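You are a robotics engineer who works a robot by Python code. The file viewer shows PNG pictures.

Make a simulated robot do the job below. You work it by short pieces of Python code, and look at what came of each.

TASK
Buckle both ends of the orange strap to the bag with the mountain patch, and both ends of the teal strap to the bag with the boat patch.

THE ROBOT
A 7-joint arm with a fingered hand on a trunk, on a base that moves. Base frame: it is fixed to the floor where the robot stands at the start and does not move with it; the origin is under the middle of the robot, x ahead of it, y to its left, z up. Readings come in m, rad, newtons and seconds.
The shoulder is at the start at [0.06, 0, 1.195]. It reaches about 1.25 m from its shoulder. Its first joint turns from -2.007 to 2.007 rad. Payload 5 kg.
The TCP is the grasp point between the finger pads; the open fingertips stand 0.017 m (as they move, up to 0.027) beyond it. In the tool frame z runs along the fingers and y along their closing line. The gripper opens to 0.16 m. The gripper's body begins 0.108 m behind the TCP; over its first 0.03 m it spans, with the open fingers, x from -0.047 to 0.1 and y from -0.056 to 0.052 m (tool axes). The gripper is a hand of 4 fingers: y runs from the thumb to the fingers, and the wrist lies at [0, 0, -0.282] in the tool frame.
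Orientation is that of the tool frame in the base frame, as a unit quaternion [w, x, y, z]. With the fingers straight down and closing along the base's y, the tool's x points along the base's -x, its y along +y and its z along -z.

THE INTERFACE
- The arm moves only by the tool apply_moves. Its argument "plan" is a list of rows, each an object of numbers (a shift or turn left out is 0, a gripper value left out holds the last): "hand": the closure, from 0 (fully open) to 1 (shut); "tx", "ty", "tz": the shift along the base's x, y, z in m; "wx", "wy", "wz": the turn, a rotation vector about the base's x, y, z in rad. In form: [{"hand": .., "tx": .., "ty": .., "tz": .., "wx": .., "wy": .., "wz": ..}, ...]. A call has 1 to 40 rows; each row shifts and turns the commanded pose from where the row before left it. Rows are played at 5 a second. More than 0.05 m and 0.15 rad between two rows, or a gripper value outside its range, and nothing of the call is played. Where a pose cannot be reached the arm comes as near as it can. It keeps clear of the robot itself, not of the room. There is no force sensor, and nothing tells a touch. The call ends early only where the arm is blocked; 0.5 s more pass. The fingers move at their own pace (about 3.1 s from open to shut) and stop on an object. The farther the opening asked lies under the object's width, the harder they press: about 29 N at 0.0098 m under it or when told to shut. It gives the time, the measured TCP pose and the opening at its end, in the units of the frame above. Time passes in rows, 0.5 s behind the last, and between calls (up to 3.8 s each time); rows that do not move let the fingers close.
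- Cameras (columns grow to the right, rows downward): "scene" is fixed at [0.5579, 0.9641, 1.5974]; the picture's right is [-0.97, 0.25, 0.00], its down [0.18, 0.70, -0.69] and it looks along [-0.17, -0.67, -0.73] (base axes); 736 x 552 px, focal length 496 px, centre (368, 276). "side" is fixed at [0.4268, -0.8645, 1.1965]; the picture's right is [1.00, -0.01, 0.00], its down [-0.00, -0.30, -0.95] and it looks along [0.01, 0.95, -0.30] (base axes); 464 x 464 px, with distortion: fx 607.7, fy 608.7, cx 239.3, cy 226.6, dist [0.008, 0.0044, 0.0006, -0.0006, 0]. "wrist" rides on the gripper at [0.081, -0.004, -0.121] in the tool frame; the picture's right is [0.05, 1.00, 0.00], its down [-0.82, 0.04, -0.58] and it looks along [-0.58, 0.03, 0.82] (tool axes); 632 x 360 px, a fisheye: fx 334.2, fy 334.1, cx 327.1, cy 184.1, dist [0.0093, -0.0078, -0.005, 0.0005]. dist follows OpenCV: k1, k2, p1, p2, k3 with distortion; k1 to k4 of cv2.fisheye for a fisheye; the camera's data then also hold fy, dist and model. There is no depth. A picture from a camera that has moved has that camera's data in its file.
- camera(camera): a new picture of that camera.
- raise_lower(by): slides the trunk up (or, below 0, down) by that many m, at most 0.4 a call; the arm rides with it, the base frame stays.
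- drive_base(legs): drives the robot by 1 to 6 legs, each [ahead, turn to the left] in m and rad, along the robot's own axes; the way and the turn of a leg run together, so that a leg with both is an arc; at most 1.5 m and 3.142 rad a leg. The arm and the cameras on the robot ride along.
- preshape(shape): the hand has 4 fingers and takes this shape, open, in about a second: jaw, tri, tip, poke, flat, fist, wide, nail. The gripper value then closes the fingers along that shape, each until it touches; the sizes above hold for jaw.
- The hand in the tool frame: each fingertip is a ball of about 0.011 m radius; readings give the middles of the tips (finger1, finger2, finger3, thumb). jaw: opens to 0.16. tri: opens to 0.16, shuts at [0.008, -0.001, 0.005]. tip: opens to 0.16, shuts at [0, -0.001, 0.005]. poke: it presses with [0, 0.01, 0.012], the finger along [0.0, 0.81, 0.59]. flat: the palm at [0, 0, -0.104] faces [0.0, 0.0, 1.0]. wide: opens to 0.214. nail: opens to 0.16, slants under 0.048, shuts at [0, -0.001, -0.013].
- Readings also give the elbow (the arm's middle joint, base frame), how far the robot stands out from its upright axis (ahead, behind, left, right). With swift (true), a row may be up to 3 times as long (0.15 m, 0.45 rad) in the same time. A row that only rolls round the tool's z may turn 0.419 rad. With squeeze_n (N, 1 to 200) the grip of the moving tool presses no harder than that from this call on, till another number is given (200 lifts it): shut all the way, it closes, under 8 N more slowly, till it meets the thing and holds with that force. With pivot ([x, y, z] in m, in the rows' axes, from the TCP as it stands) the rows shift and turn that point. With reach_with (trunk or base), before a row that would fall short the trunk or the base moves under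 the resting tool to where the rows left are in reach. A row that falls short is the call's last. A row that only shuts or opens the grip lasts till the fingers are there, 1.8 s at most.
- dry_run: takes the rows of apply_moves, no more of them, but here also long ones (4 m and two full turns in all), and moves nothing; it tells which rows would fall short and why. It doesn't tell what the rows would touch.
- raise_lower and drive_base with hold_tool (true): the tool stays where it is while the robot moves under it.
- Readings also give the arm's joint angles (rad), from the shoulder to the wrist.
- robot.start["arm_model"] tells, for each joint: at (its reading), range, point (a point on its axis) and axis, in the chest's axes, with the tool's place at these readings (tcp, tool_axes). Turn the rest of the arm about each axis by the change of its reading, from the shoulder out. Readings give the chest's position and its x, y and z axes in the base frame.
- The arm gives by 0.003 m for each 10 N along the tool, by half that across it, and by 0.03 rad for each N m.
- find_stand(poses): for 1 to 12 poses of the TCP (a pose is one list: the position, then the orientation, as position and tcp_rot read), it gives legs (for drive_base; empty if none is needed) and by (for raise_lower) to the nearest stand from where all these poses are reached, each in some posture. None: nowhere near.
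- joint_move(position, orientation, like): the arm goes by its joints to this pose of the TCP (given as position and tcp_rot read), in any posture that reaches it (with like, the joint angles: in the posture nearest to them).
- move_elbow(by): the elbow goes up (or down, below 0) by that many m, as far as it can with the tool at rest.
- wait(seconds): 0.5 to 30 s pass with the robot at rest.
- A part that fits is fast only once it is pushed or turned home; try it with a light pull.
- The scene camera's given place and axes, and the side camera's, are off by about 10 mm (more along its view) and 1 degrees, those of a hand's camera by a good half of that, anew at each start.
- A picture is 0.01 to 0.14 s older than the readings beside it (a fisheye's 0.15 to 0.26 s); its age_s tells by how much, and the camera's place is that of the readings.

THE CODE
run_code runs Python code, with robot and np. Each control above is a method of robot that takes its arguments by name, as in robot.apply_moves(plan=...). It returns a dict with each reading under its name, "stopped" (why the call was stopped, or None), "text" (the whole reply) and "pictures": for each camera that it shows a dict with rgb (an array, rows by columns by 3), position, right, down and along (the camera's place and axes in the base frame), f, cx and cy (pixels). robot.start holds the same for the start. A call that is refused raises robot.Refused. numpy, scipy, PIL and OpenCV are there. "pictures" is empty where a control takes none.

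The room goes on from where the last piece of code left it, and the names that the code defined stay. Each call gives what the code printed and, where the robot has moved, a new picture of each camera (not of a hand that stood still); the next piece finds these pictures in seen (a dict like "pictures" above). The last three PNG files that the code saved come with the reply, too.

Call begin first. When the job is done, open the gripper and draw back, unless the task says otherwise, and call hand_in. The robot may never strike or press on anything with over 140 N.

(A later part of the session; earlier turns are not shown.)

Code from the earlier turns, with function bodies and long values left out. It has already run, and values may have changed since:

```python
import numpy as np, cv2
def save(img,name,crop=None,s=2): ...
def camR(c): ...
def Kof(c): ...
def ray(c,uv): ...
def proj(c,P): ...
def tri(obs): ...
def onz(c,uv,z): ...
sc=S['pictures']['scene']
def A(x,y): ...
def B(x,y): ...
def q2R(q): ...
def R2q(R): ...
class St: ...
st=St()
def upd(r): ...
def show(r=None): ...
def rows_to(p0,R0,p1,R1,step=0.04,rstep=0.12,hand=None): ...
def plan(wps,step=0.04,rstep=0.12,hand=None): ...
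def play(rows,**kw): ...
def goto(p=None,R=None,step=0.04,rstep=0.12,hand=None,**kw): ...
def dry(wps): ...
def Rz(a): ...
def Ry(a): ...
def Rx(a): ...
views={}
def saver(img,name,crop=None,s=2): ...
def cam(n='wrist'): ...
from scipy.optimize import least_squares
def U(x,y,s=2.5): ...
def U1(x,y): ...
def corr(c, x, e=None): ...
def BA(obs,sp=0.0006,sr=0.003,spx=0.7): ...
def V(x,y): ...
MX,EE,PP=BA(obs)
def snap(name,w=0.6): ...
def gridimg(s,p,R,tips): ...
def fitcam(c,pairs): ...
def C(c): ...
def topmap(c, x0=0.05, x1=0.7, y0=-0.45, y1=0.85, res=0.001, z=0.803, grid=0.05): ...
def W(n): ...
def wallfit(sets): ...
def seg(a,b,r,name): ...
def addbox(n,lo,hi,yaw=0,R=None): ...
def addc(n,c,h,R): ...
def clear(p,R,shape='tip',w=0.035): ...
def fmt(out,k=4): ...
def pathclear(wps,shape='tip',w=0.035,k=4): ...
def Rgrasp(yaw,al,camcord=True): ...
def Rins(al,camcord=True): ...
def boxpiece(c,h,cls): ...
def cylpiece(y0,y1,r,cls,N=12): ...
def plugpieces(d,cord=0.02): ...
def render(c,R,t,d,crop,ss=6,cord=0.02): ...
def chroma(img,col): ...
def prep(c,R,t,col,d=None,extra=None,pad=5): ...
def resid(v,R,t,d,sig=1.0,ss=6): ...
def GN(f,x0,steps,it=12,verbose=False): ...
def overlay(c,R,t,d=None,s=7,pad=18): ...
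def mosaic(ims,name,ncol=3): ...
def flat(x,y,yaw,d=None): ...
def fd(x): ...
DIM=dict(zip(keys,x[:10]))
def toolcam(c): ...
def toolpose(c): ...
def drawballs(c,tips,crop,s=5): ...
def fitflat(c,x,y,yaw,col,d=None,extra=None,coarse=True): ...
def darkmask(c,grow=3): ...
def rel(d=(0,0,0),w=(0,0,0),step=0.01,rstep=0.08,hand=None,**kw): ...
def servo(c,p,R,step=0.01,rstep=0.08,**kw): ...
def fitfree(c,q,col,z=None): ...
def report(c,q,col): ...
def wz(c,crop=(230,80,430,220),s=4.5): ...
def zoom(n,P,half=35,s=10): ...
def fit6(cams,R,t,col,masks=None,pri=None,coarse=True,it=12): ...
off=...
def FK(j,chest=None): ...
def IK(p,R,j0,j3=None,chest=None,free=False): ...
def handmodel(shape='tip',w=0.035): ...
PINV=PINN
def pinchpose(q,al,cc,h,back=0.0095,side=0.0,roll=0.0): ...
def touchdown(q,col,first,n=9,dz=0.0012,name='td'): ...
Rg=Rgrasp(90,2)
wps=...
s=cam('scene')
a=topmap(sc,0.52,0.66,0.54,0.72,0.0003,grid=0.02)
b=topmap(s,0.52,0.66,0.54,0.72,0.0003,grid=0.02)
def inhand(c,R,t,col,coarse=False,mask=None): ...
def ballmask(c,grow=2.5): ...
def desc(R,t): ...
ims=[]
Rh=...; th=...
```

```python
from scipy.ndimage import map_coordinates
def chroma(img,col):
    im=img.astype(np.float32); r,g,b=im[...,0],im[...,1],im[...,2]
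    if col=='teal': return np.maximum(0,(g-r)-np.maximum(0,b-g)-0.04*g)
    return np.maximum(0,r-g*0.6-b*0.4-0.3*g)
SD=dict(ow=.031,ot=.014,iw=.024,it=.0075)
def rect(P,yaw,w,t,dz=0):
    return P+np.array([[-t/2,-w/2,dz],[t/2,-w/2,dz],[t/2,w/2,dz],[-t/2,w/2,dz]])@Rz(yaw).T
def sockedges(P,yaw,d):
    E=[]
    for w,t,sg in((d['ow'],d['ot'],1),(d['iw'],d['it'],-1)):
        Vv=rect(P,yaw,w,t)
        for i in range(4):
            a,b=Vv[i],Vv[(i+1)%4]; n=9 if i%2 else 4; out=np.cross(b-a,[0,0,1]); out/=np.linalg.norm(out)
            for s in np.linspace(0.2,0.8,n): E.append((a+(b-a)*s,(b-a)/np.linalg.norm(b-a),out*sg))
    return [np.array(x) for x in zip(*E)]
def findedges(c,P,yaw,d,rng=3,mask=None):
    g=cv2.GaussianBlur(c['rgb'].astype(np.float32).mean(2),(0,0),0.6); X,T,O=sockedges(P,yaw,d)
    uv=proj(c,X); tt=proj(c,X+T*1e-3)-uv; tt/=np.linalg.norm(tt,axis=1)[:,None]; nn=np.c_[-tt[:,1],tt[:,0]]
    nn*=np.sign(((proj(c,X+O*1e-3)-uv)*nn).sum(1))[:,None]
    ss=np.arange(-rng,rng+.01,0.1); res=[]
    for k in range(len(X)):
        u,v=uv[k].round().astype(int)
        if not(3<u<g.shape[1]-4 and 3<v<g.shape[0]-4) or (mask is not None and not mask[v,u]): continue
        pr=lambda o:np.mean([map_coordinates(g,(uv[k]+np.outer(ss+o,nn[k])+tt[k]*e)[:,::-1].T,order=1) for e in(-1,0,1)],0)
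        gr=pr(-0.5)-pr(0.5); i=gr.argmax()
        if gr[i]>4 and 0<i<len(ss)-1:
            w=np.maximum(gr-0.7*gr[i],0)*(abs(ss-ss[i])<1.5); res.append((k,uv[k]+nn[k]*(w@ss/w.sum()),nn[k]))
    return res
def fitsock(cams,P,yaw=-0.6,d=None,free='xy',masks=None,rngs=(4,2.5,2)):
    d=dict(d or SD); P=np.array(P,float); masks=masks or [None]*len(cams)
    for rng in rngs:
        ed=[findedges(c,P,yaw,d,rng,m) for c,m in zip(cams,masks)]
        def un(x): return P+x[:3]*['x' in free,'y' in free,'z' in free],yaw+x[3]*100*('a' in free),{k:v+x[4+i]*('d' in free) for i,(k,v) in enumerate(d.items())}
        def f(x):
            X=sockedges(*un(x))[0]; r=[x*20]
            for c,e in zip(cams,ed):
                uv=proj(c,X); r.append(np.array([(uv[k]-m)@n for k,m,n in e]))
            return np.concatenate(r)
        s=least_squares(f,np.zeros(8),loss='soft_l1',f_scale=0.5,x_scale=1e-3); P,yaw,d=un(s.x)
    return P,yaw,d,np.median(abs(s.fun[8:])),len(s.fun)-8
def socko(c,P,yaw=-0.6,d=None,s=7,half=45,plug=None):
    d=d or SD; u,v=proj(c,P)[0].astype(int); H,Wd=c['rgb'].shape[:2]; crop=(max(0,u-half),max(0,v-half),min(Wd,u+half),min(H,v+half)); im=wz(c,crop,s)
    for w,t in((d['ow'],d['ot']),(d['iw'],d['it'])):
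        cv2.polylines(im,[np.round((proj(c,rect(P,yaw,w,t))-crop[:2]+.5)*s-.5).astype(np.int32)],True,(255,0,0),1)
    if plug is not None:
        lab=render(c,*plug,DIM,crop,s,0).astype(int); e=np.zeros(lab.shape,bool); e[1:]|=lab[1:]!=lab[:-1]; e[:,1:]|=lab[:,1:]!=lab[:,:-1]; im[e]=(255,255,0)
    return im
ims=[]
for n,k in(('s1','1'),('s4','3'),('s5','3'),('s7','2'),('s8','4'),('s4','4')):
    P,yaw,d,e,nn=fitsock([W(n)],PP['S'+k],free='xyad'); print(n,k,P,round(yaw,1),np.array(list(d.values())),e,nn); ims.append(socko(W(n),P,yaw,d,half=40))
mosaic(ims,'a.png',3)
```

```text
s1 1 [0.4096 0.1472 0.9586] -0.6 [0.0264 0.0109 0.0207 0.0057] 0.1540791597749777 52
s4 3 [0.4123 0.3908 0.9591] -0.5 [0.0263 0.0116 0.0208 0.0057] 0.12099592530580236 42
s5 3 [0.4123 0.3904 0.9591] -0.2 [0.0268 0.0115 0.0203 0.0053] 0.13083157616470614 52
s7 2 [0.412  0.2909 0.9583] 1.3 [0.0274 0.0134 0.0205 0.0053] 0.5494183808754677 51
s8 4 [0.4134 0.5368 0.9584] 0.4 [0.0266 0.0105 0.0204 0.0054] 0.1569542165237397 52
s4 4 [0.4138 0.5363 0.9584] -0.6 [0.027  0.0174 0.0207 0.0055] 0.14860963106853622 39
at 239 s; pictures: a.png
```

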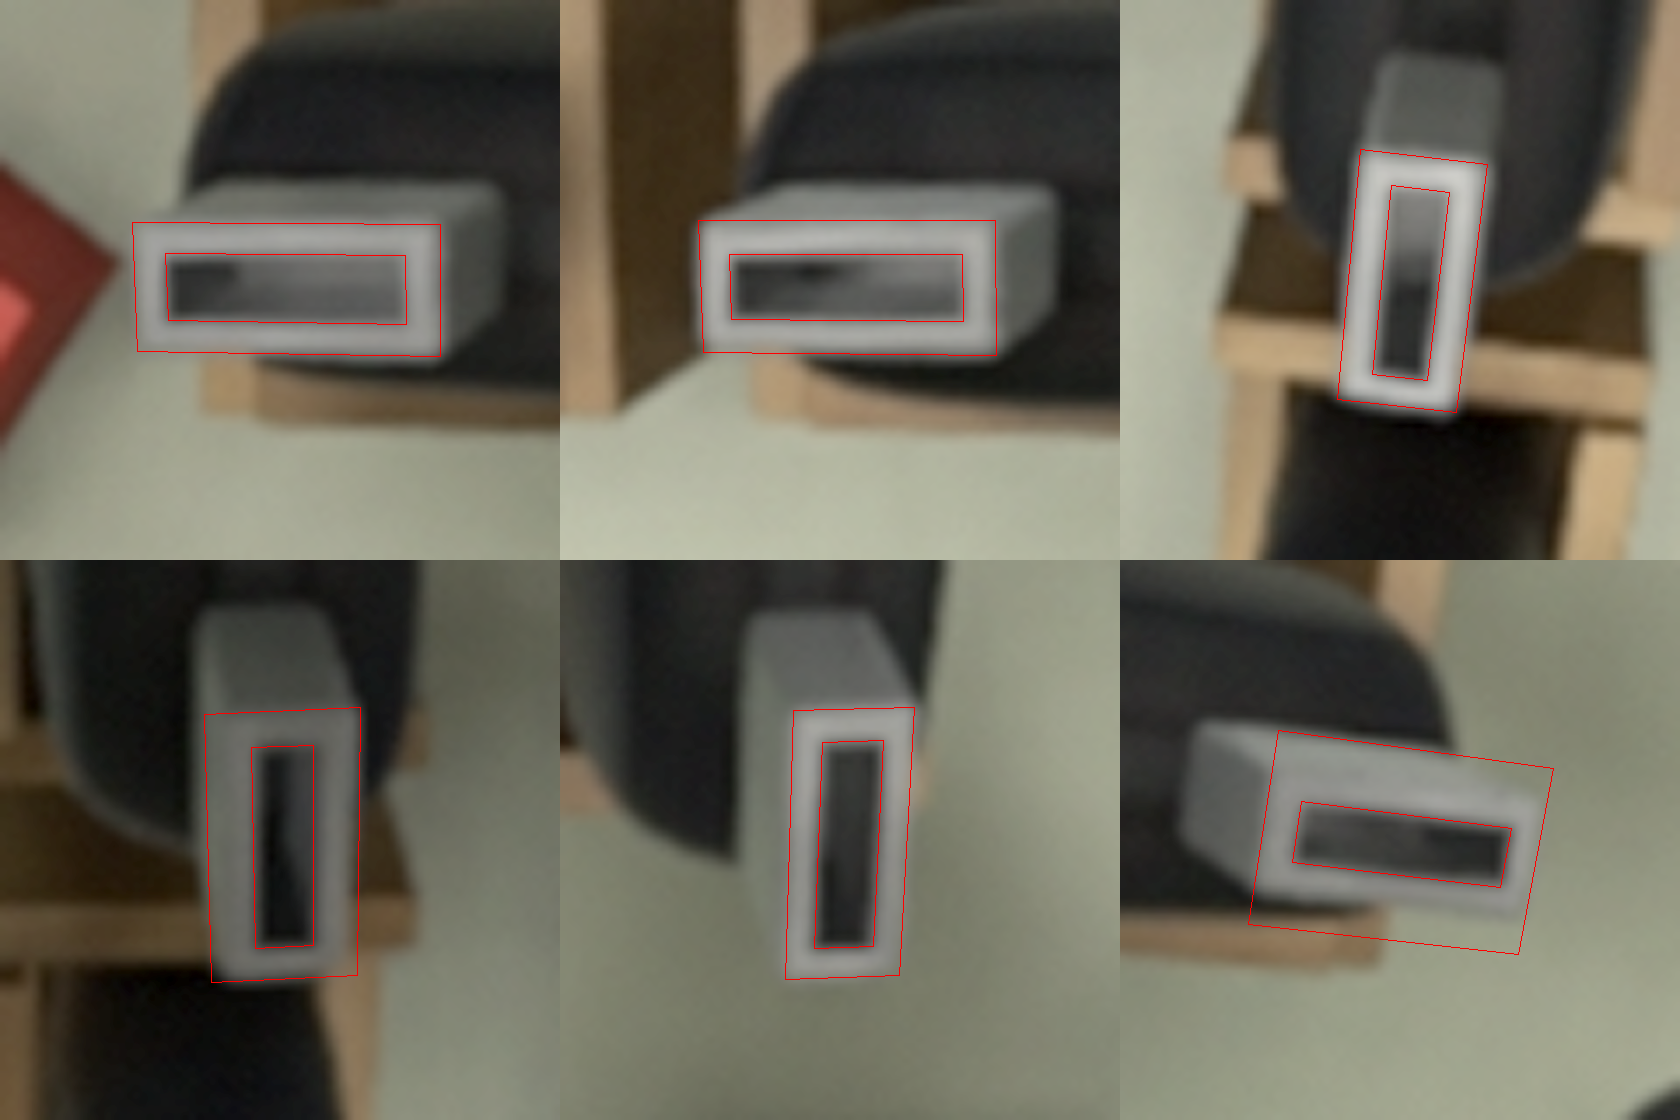

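```python
SD=dict(ow=.0264,ot=.011,iw=.0206,it=.0054)
SP={k:PP['S'+k].copy() for k in '1234'}; SP['2'][:2]=[0.4114,0.2902]
for k in '1234': addc('S'+k,SP[k]-[0,0,0.014],(0.0055,0.0132,0.014),Rz(-0.57))
def pinpose(P,R): return np.array(P)-R@PINV,R
R=Rgrasp(100,6)
c=snap('l'); servo(c,*pinpose(SP['2']+[0,0.002,0.032],R),step=0.008,rstep=0.04); c=snap('a1'); show()
Rh,th,rms=inhand(c,Rh,th,'teal'); print(desc(Rh,th),rms)
p0,R_=toolpose(c)
mosaic([socko(C(c),SP['2'],s=6,half=75,plug=(R_@Rh,p0+R_@th)),zoom('scene',[0.58,0.62,0.8],45,7),zoom('side',st.p,50,6)],'a.png',2)
```

```text
t 241.6 pos [0.4122, 0.295, 0.9777] q [-0.035, 0.766, -0.641, -0.04] w 0.0213 stopped None
  j [0.33, 0.834, 1.058, 1.979, -0.869, 0.833, -2.128] elbow [0.2588, -0.0887, 1.5158] tips [[0.0299, 0.095, 0.0034], [0.0007, 0.0201, -0.012], [-0.0308, 0.106, 0.0001], [-0.0001, -0.0253, -0.014]]
alpha -7.3  yaw 0.0 roll -4.0  pinch in plug frame[-0.0023 -0.0097  0.0044] 0.08781742141325834
at 242 s; pictures: scene, wrist, side, a.png
```

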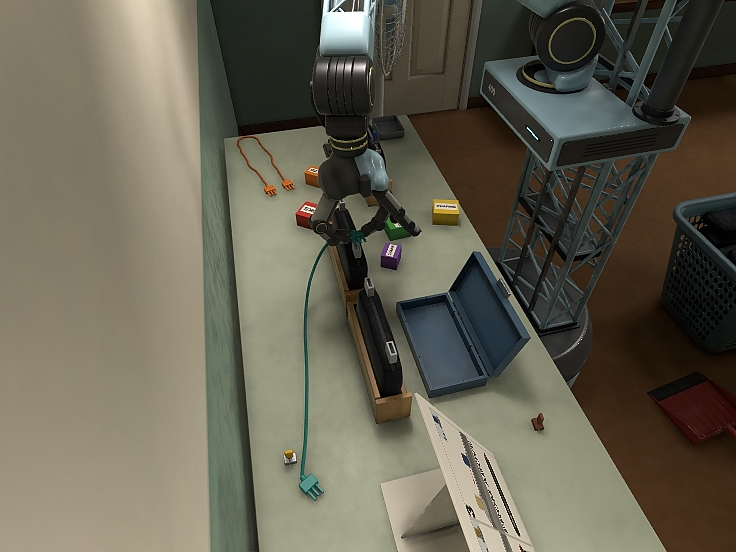

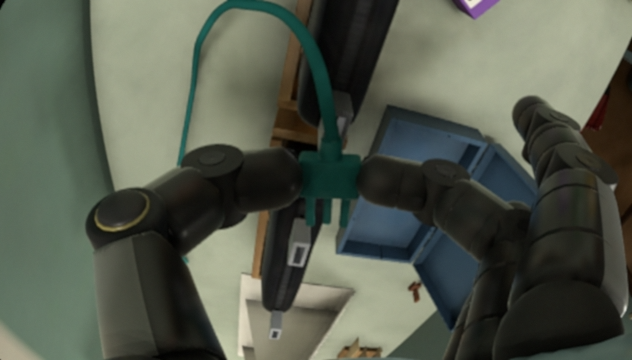

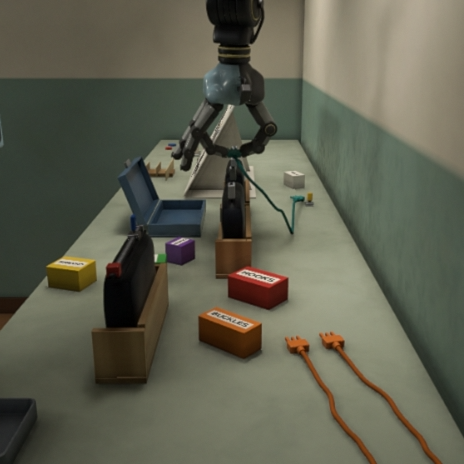

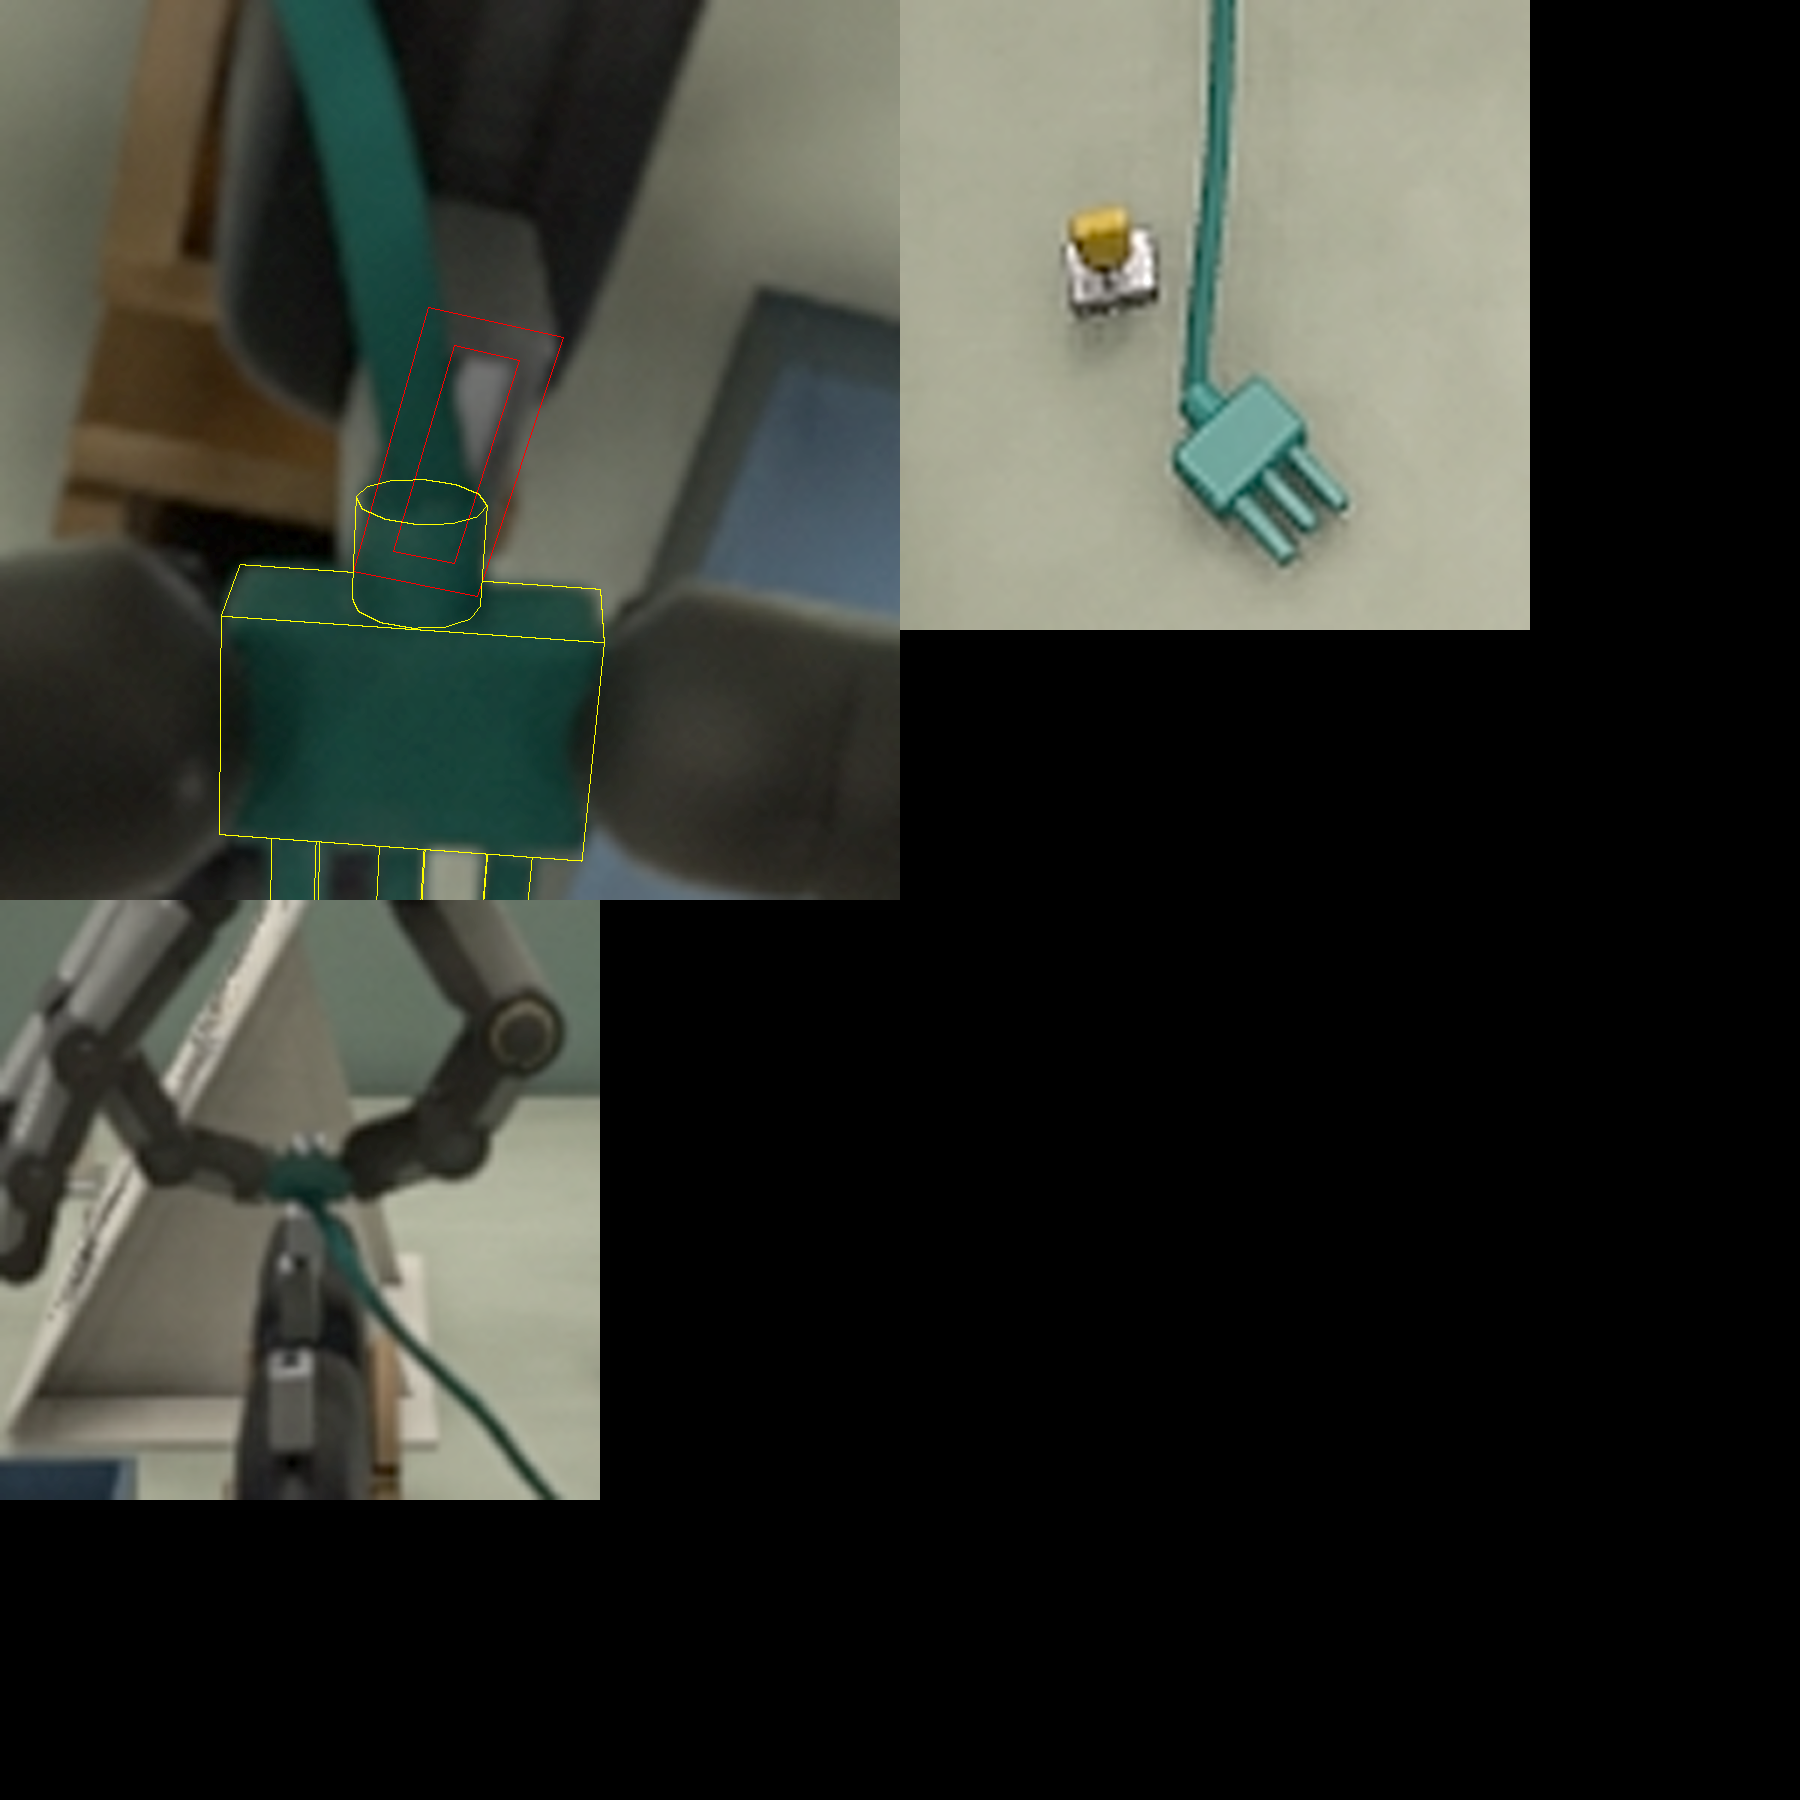

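```python
def state(name='k',col='teal',w=0.5,pr=True):
    global Rh,th
    c=snap(name,w); Rh,th,rms=inhand(c,Rh,th,col); p0,R_=toolpose(c); Rw=R_@Rh; tw=p0+R_@th
    if pr: print(desc(Rh,th),'rms %.3f'%rms,'w',st.r['gripper_width'],'| pinch',p0+R_@PINV,'axis',Rw[:,1].round(3))
    return c,Rw,tw
servo(c,*pinpose(SP['2']+[-0.002,0.002,0.0125],R),step=0.005); c,Rw,tw=state(); ims=[wz(c,(260,100,400,240),3)]
for i in range(3):
    rel((0,0,-0.002),squeeze_n=6 if i else 12); c,Rw,tw=state(); ims.append(wz(c,(260,100,400,240),3))
ims.append(zoom('side',st.p,30,7)); ims.append(zoom('scene',st.p,30,7))
mosaic(ims,'a.png',3)
```

```text
alpha -6.2  yaw 0.3 roll -4.4  pinch in plug frame[-0.0023 -0.0099  0.0042] rms 0.098 w 0.0214 | pinch [0.4084 0.2917 0.971 ] axis [-0.178  0.96   0.216]
alpha -3.9  yaw 0.6 roll -3.1  pinch in plug frame[-0.0021 -0.0104  0.0045] rms 0.098 w 0.0214 | pinch [0.4082 0.2925 0.9696] axis [-0.185  0.967  0.175]
alpha 0.5  yaw 2.8 roll -3.7  pinch in plug frame[-0.003  -0.0088 -0.0008] rms 0.128 w 0.0207 | pinch [0.4084 0.2927 0.9671] axis [-0.216  0.971  0.097]
alpha 6.2  yaw 3.5 roll -1.2  pinch in plug frame[-0.0025 -0.0092 -0.0011] rms 0.102 w 0.0199 | pinch [0.4074 0.2919 0.9652] axis [-0.229  0.973 -0.005]
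at 247 s; pictures: scene, wrist, side, a.png
```

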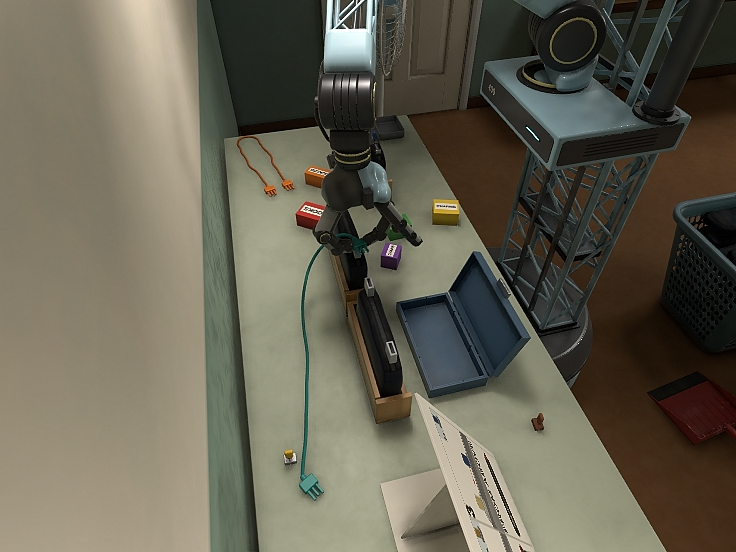

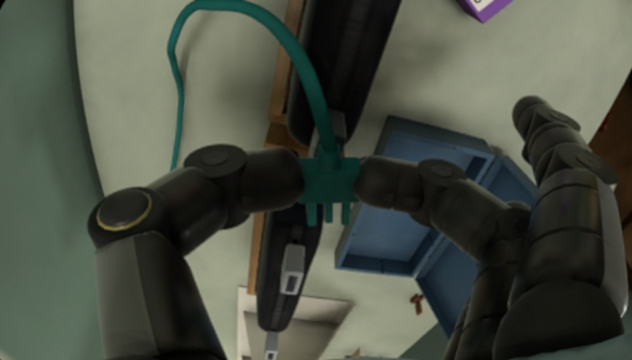

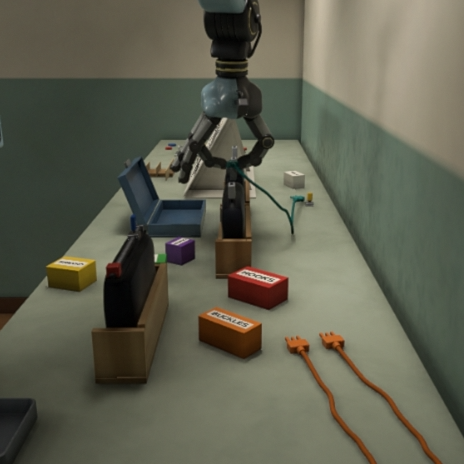

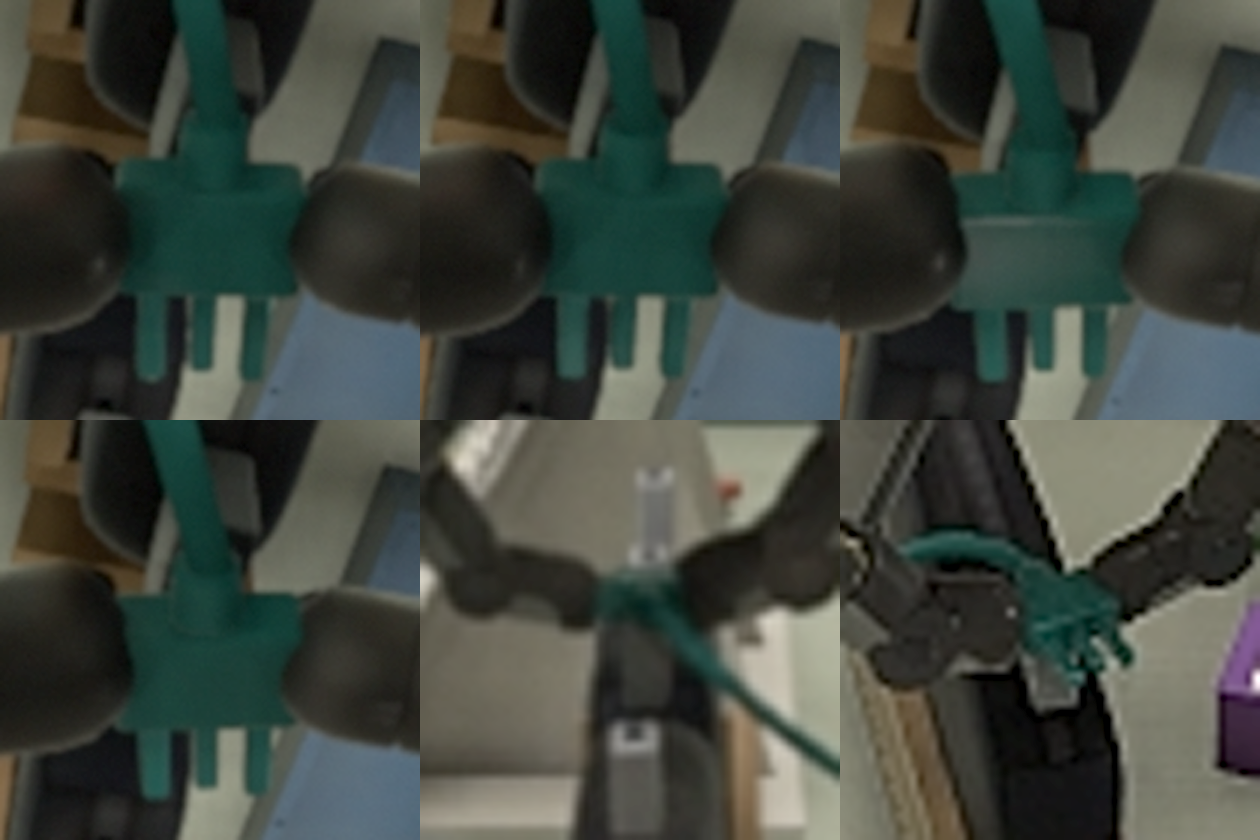

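```python
def pitch(deg,d=(0,0,0),**kw):
    # turn about the closing line; deg>0 leans the wrist toward tool +x (the camera side)
    ax=st.R[:,1]; return rel(d,-ax*np.radians(deg),step=0.004,rstep=0.035,pivot=[float(v) for v in st.R@np.array([0,-0.003,-0.013])],**kw)
ims=[]
for i in range(3):
    pitch(6); c,Rw,tw=state(); ims.append(wz(c,(260,100,400,240),3))
print(st.R[:,2]); ims.append(zoom('side',st.p,30,7)); ims.append(zoom('scene',st.p,30,7)); ims.append(overlay(toolcam(c),Rh,th,s=4))
mosaic(ims,'a.png',3)
```

```text
alpha 11.9  yaw 3.4 roll -2.7  pinch in plug frame[-0.0021 -0.0086 -0.0012] rms 0.101 w 0.0186 | pinch [0.4073 0.2921 0.9669] axis [-0.226  0.974 -0.001]
alpha 14.2  yaw 3.0 roll 1.1  pinch in plug frame[-0.002  -0.009  -0.0012] rms 0.099 w 0.0182 | pinch [0.4081 0.2924 0.9655] axis [-0.221  0.973  0.064]
alpha 17.4  yaw 2.7 roll 1.6  pinch in plug frame[-0.002  -0.0083 -0.0017] rms 0.092 w 0.0186 | pinch [0.4102 0.2925 0.9655] axis [-0.215  0.97   0.109]
[-0.0648  0.3972 -0.9154]
at 251 s; pictures: scene, wrist, side, a.png
```

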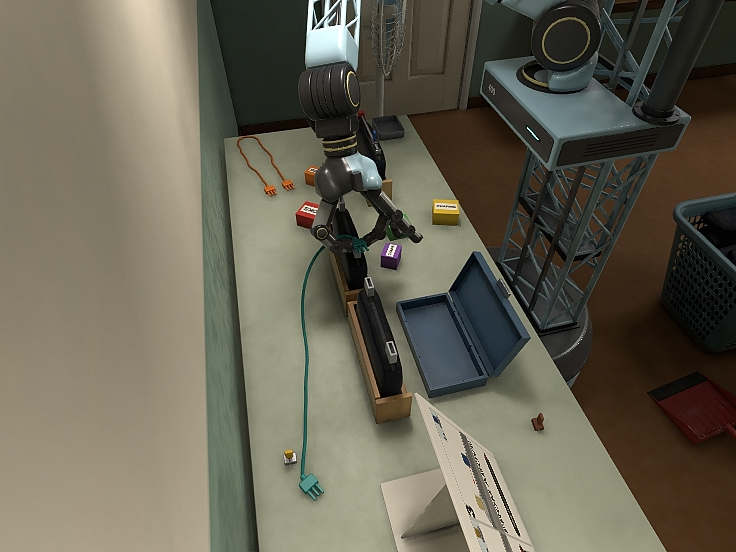

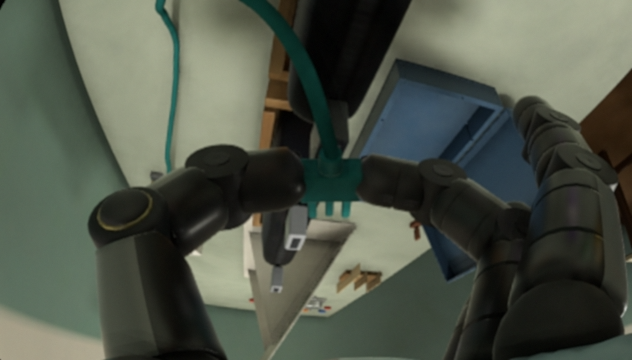

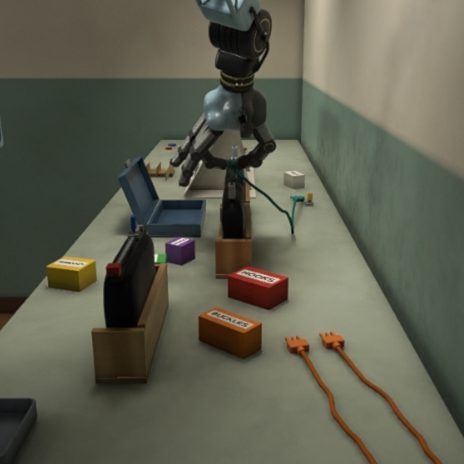

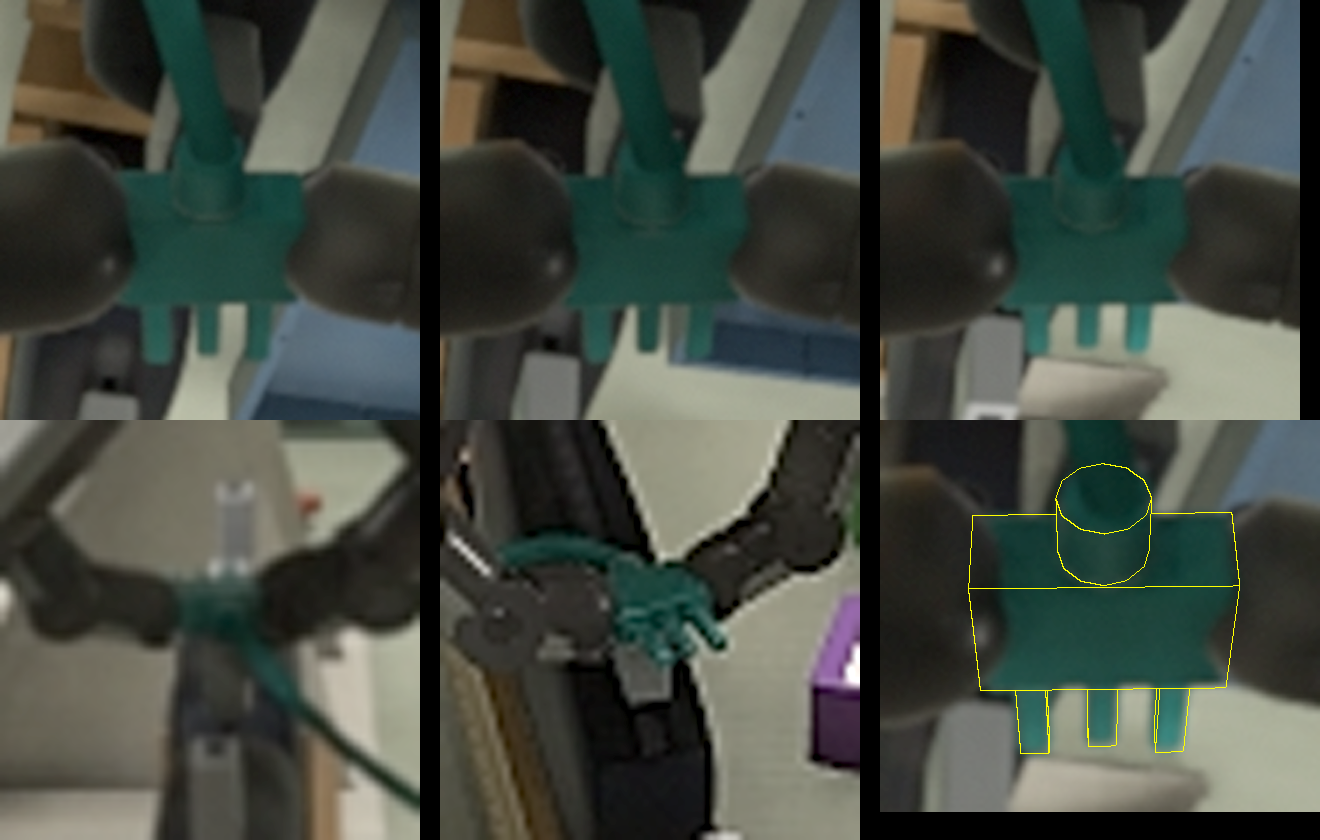

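```python
ims=[]
for i in range(2):
    pitch(5); c,Rw,tw=state(); ims.append(wz(c,(260,100,400,240),3))
print(st.r['fingertips'])
rel((0.002,0,0.012),step=0.004); c,Rw,tw=state(); ims.append(wz(c,(260,100,400,240),3))
c,Rw,tw=state(w=3.0); print(st.r['fingertips'])
ims.append(zoom('side',st.p,30,7)); ims.append(zoom('scene',st.p,30,7)); ims.append(overlay(toolcam(c),Rh,th,s=4))
mosaic(ims,'a.png',3)
```

```text
alpha 20.7  yaw 2.5 roll 0.9  pinch in plug frame[-0.0019 -0.0061 -0.0036] rms 0.109 w 0.0191 | pinch [0.4093 0.2929 0.9659] axis [-0.214  0.967  0.138]
alpha 24.6  yaw 3.5 roll 1.2  pinch in plug frame[-0.0024 -0.0082 -0.0036] rms 0.113 w 0.018 | pinch [0.4076 0.2935 0.9645] axis [-0.228  0.96   0.16 ]
[[0.0299, 0.095, 0.0034], [0.0001, 0.0172, -0.0131], [-0.0308, 0.106, 0.0001], [0.0, -0.0236, -0.0156]]
alpha 20.4  yaw 3.6 roll 1.4  pinch in plug frame[-0.0023 -0.0091 -0.003 ] rms 0.115 w 0.0179 | pinch [0.4113 0.2916 0.9763] axis [-0.228  0.946  0.23 ]
alpha 19.9  yaw 2.6 roll 4.5  pinch in plug frame[-0.0015 -0.0114 -0.0006] rms 0.109 w 0.0147 | pinch [0.4113 0.2916 0.9763] axis [-0.21   0.948  0.239]
[[0.0299, 0.095, 0.0034], [0.0004, 0.0169, -0.0105], [-0.0308, 0.106, 0.0001], [-0.0006, -0.0223, -0.0149]]
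at 260 s; pictures: scene, wrist, side, a.png
```

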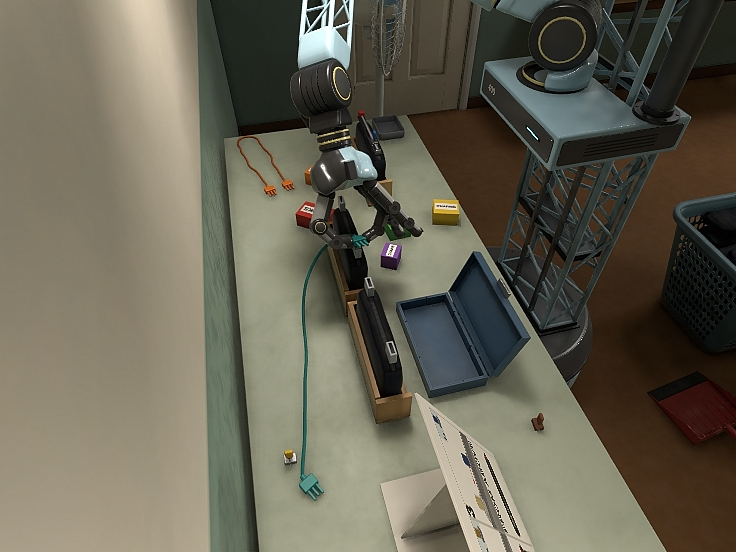

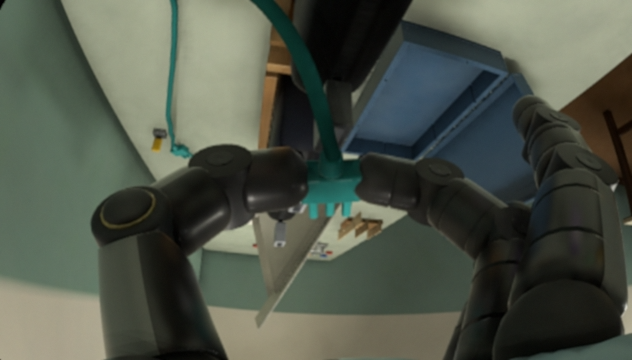

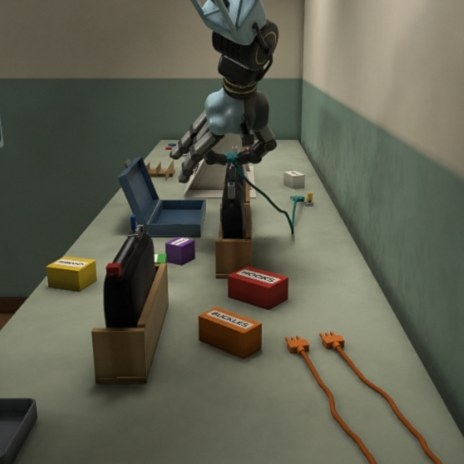

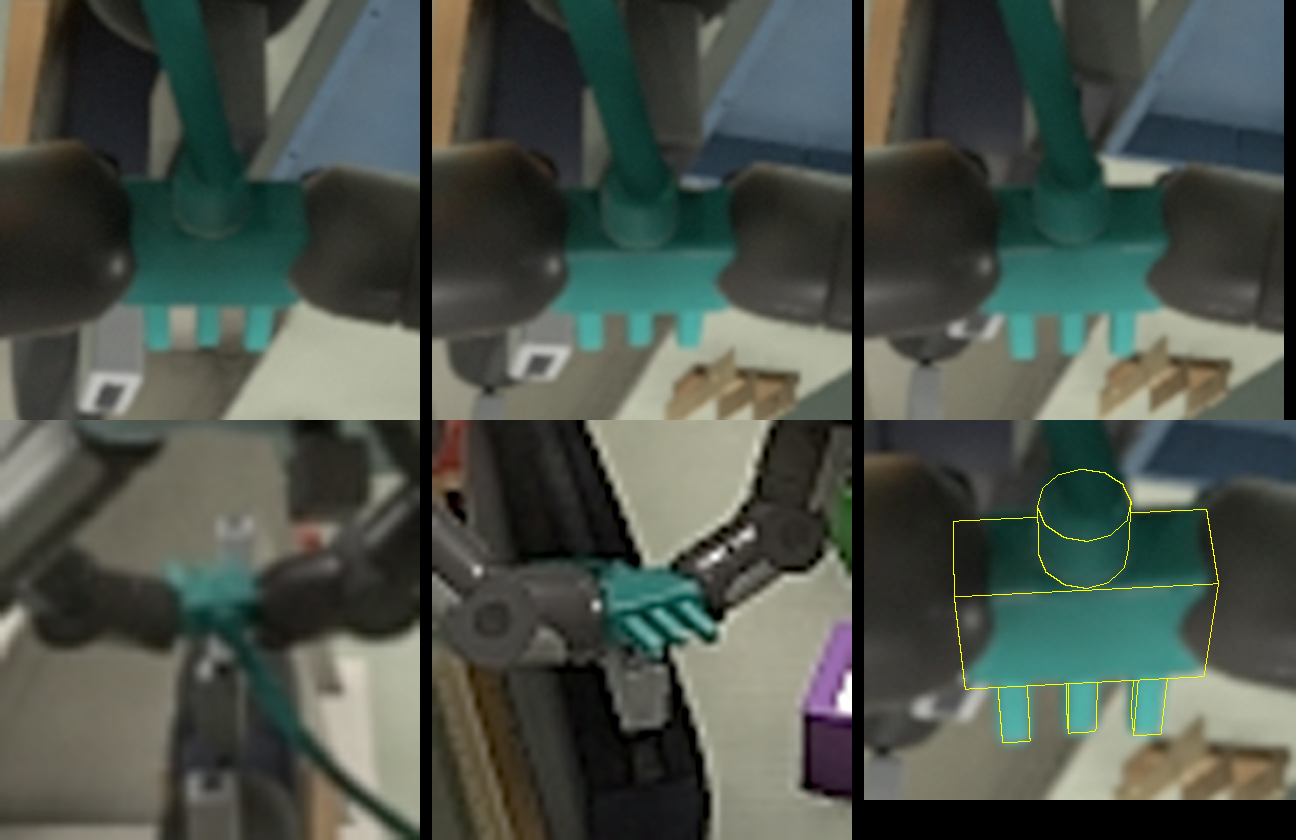

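```python
print(st.r['text'])
rel((-0.002,0,-0.010),step=0.005); c,Rw,tw=state(); print(st.r['fingertips']); ims=[wz(c,(260,100,400,240),3)]
play([{'hand':0.885}]+[{}]*4,squeeze_n=15); c,Rw,tw=state(); print(st.r['fingertips']); ims.append(wz(c,(260,100,400,240),3))
c,Rw,tw=state(w=3.0); print(st.r['fingertips']); ims.append(wz(c,(260,100,400,240),3))
mosaic(ims,'a.png',3)
```

```text
time: 259.7
position: [0.4085, 0.3015, 0.9651]
tcp_rot: [-0.189, 0.732, -0.616, -0.22]
gripper_width: 0.0147
shape: nail
fingertips: [[0.0299, 0.095, 0.0034], [0.0004, 0.0169, -0.0105], [-0.0308, 0.106, 0.0001], [-0.0006, -0.0223, -0.0149]]
joint angles: [0.635, 1.103, 1.23, 2.056, -0.805, 0.59, -2.374]
elbow: [0.2736, -0.2315, 1.4057]
trunk travel left (down, up): [-0.55, 0.44]
robot x, y, heading: [-0.1803, -0.0004, 0.005]
stands out: [0.682, 0.31, 0.35, 0.35]
chest position: [-0.1772, -0.0009, 1.196]
chest axes: [[1.0, 0.0059, -0.0001], [-0.0059, 1.0, 0.0], [0.0001, 0.0, 1.0]]
alpha 22.4  yaw 2.6 roll 3.8  pinch in plug frame[-0.0017 -0.011  -0.0012] rms 0.113 w 0.0148 | pinch [0.4061 0.2922 0.9663] axis [-0.214  0.957  0.196]
[[0.0299, 0.095, 0.0034], [0.0004, 0.0169, -0.0105], [-0.0308, 0.106, 0.0001], [-0.0006, -0.0223, -0.0149]]
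alpha 13.2  yaw 10.8 roll 9.2  pinch in plug frame[-0.0015 -0.0084 -0.0063] rms 0.121 w 0.0179 | pinch [0.4068 0.2931 0.9649] axis [-0.344  0.874  0.344]
[[0.0299, 0.095, 0.0034], [0.0001, 0.0191, -0.0112], [-0.0297, 0.1054, 0.0013], [0.0002, -0.0239, -0.0136]]
alpha 9.8  yaw 11.1 roll 6.9  pinch in plug frame[-0.0015 -0.0108 -0.0041] rms 0.111 w 0.0178 | pinch [0.4068 0.2931 0.9649] axis [-0.346  0.85   0.398]
[[0.0299, 0.095, 0.0034], [0.0001, 0.0191, -0.0112], [-0.0297, 0.1054, 0.0013], [0.0002, -0.0239, -0.0136]]
at 267 s; pictures: scene, wrist, side, a.png
```

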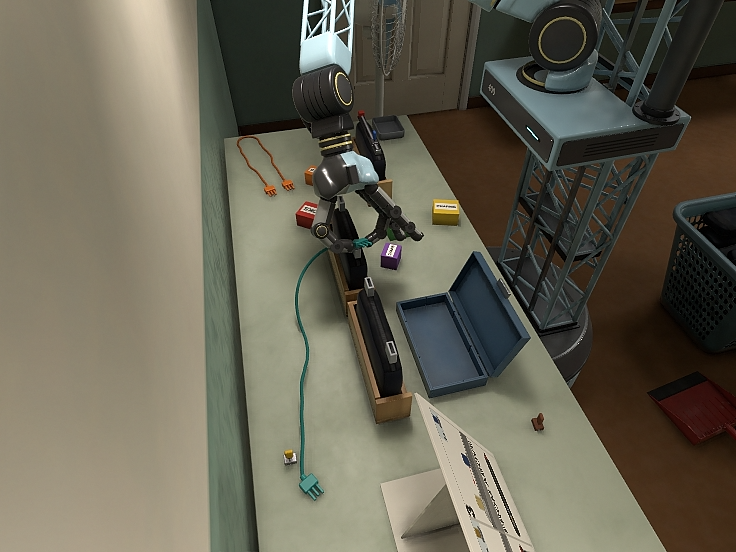

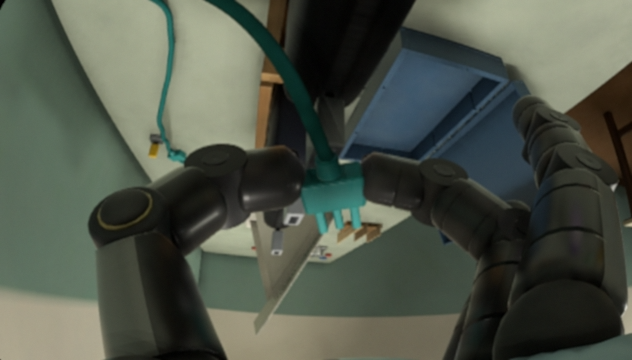

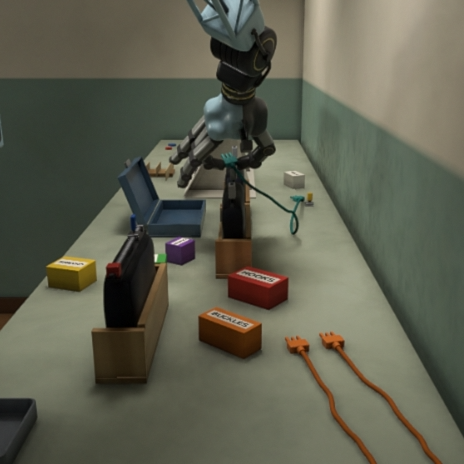

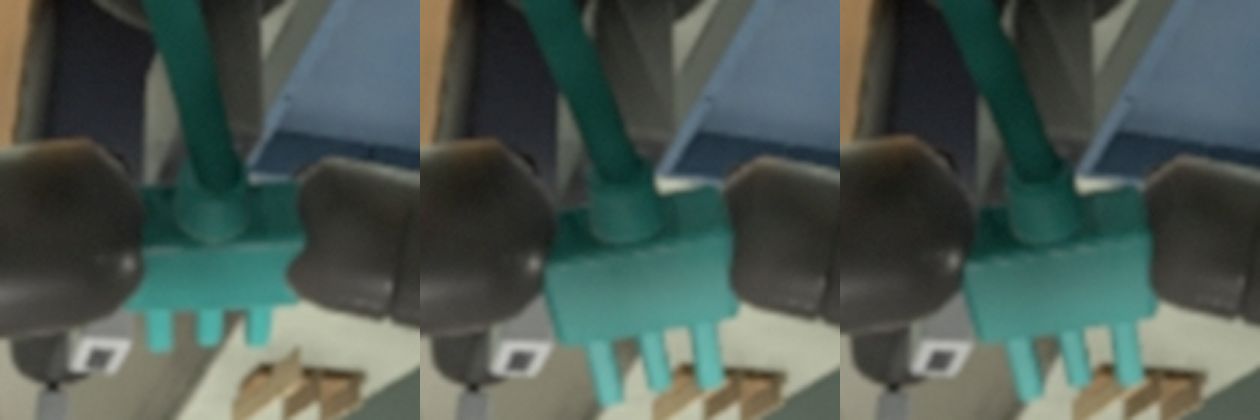

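```python
def balls(c):
    return [(Rh.T@(c['tips'][i]+off-th)).round(4) for i in (1,3)]
print(balls(c))
Rw,tw=toolpose(c)[1]@Rh,toolpose(c)[0]+toolpose(c)[1]@th
print('neck end',tw+Rw@[0,-0.0247,0],'front',tw,'sock',SP['2'])
s1,s2=cam('side'),cam('scene')
mosaic([overlay(toolcam(c),Rh,th,s=7),socko(C(s2),SP['2'],s=18,half=20,plug=(Rw,tw)),socko(C(s1),SP['2'],s=18,half=20,plug=(Rw,tw)),wz(c,(270,130,390,250),6)],'a.png',2)
```

```text
[array([-0.0212, -0.0067, -0.0034]), array([ 0.0208, -0.0155, -0.0062])]
neck end [0.4128 0.2799 0.9634] front [0.4043 0.3009 0.9732] sock [0.4114 0.2902 0.9583]
at 267 s; pictures: a.png
```

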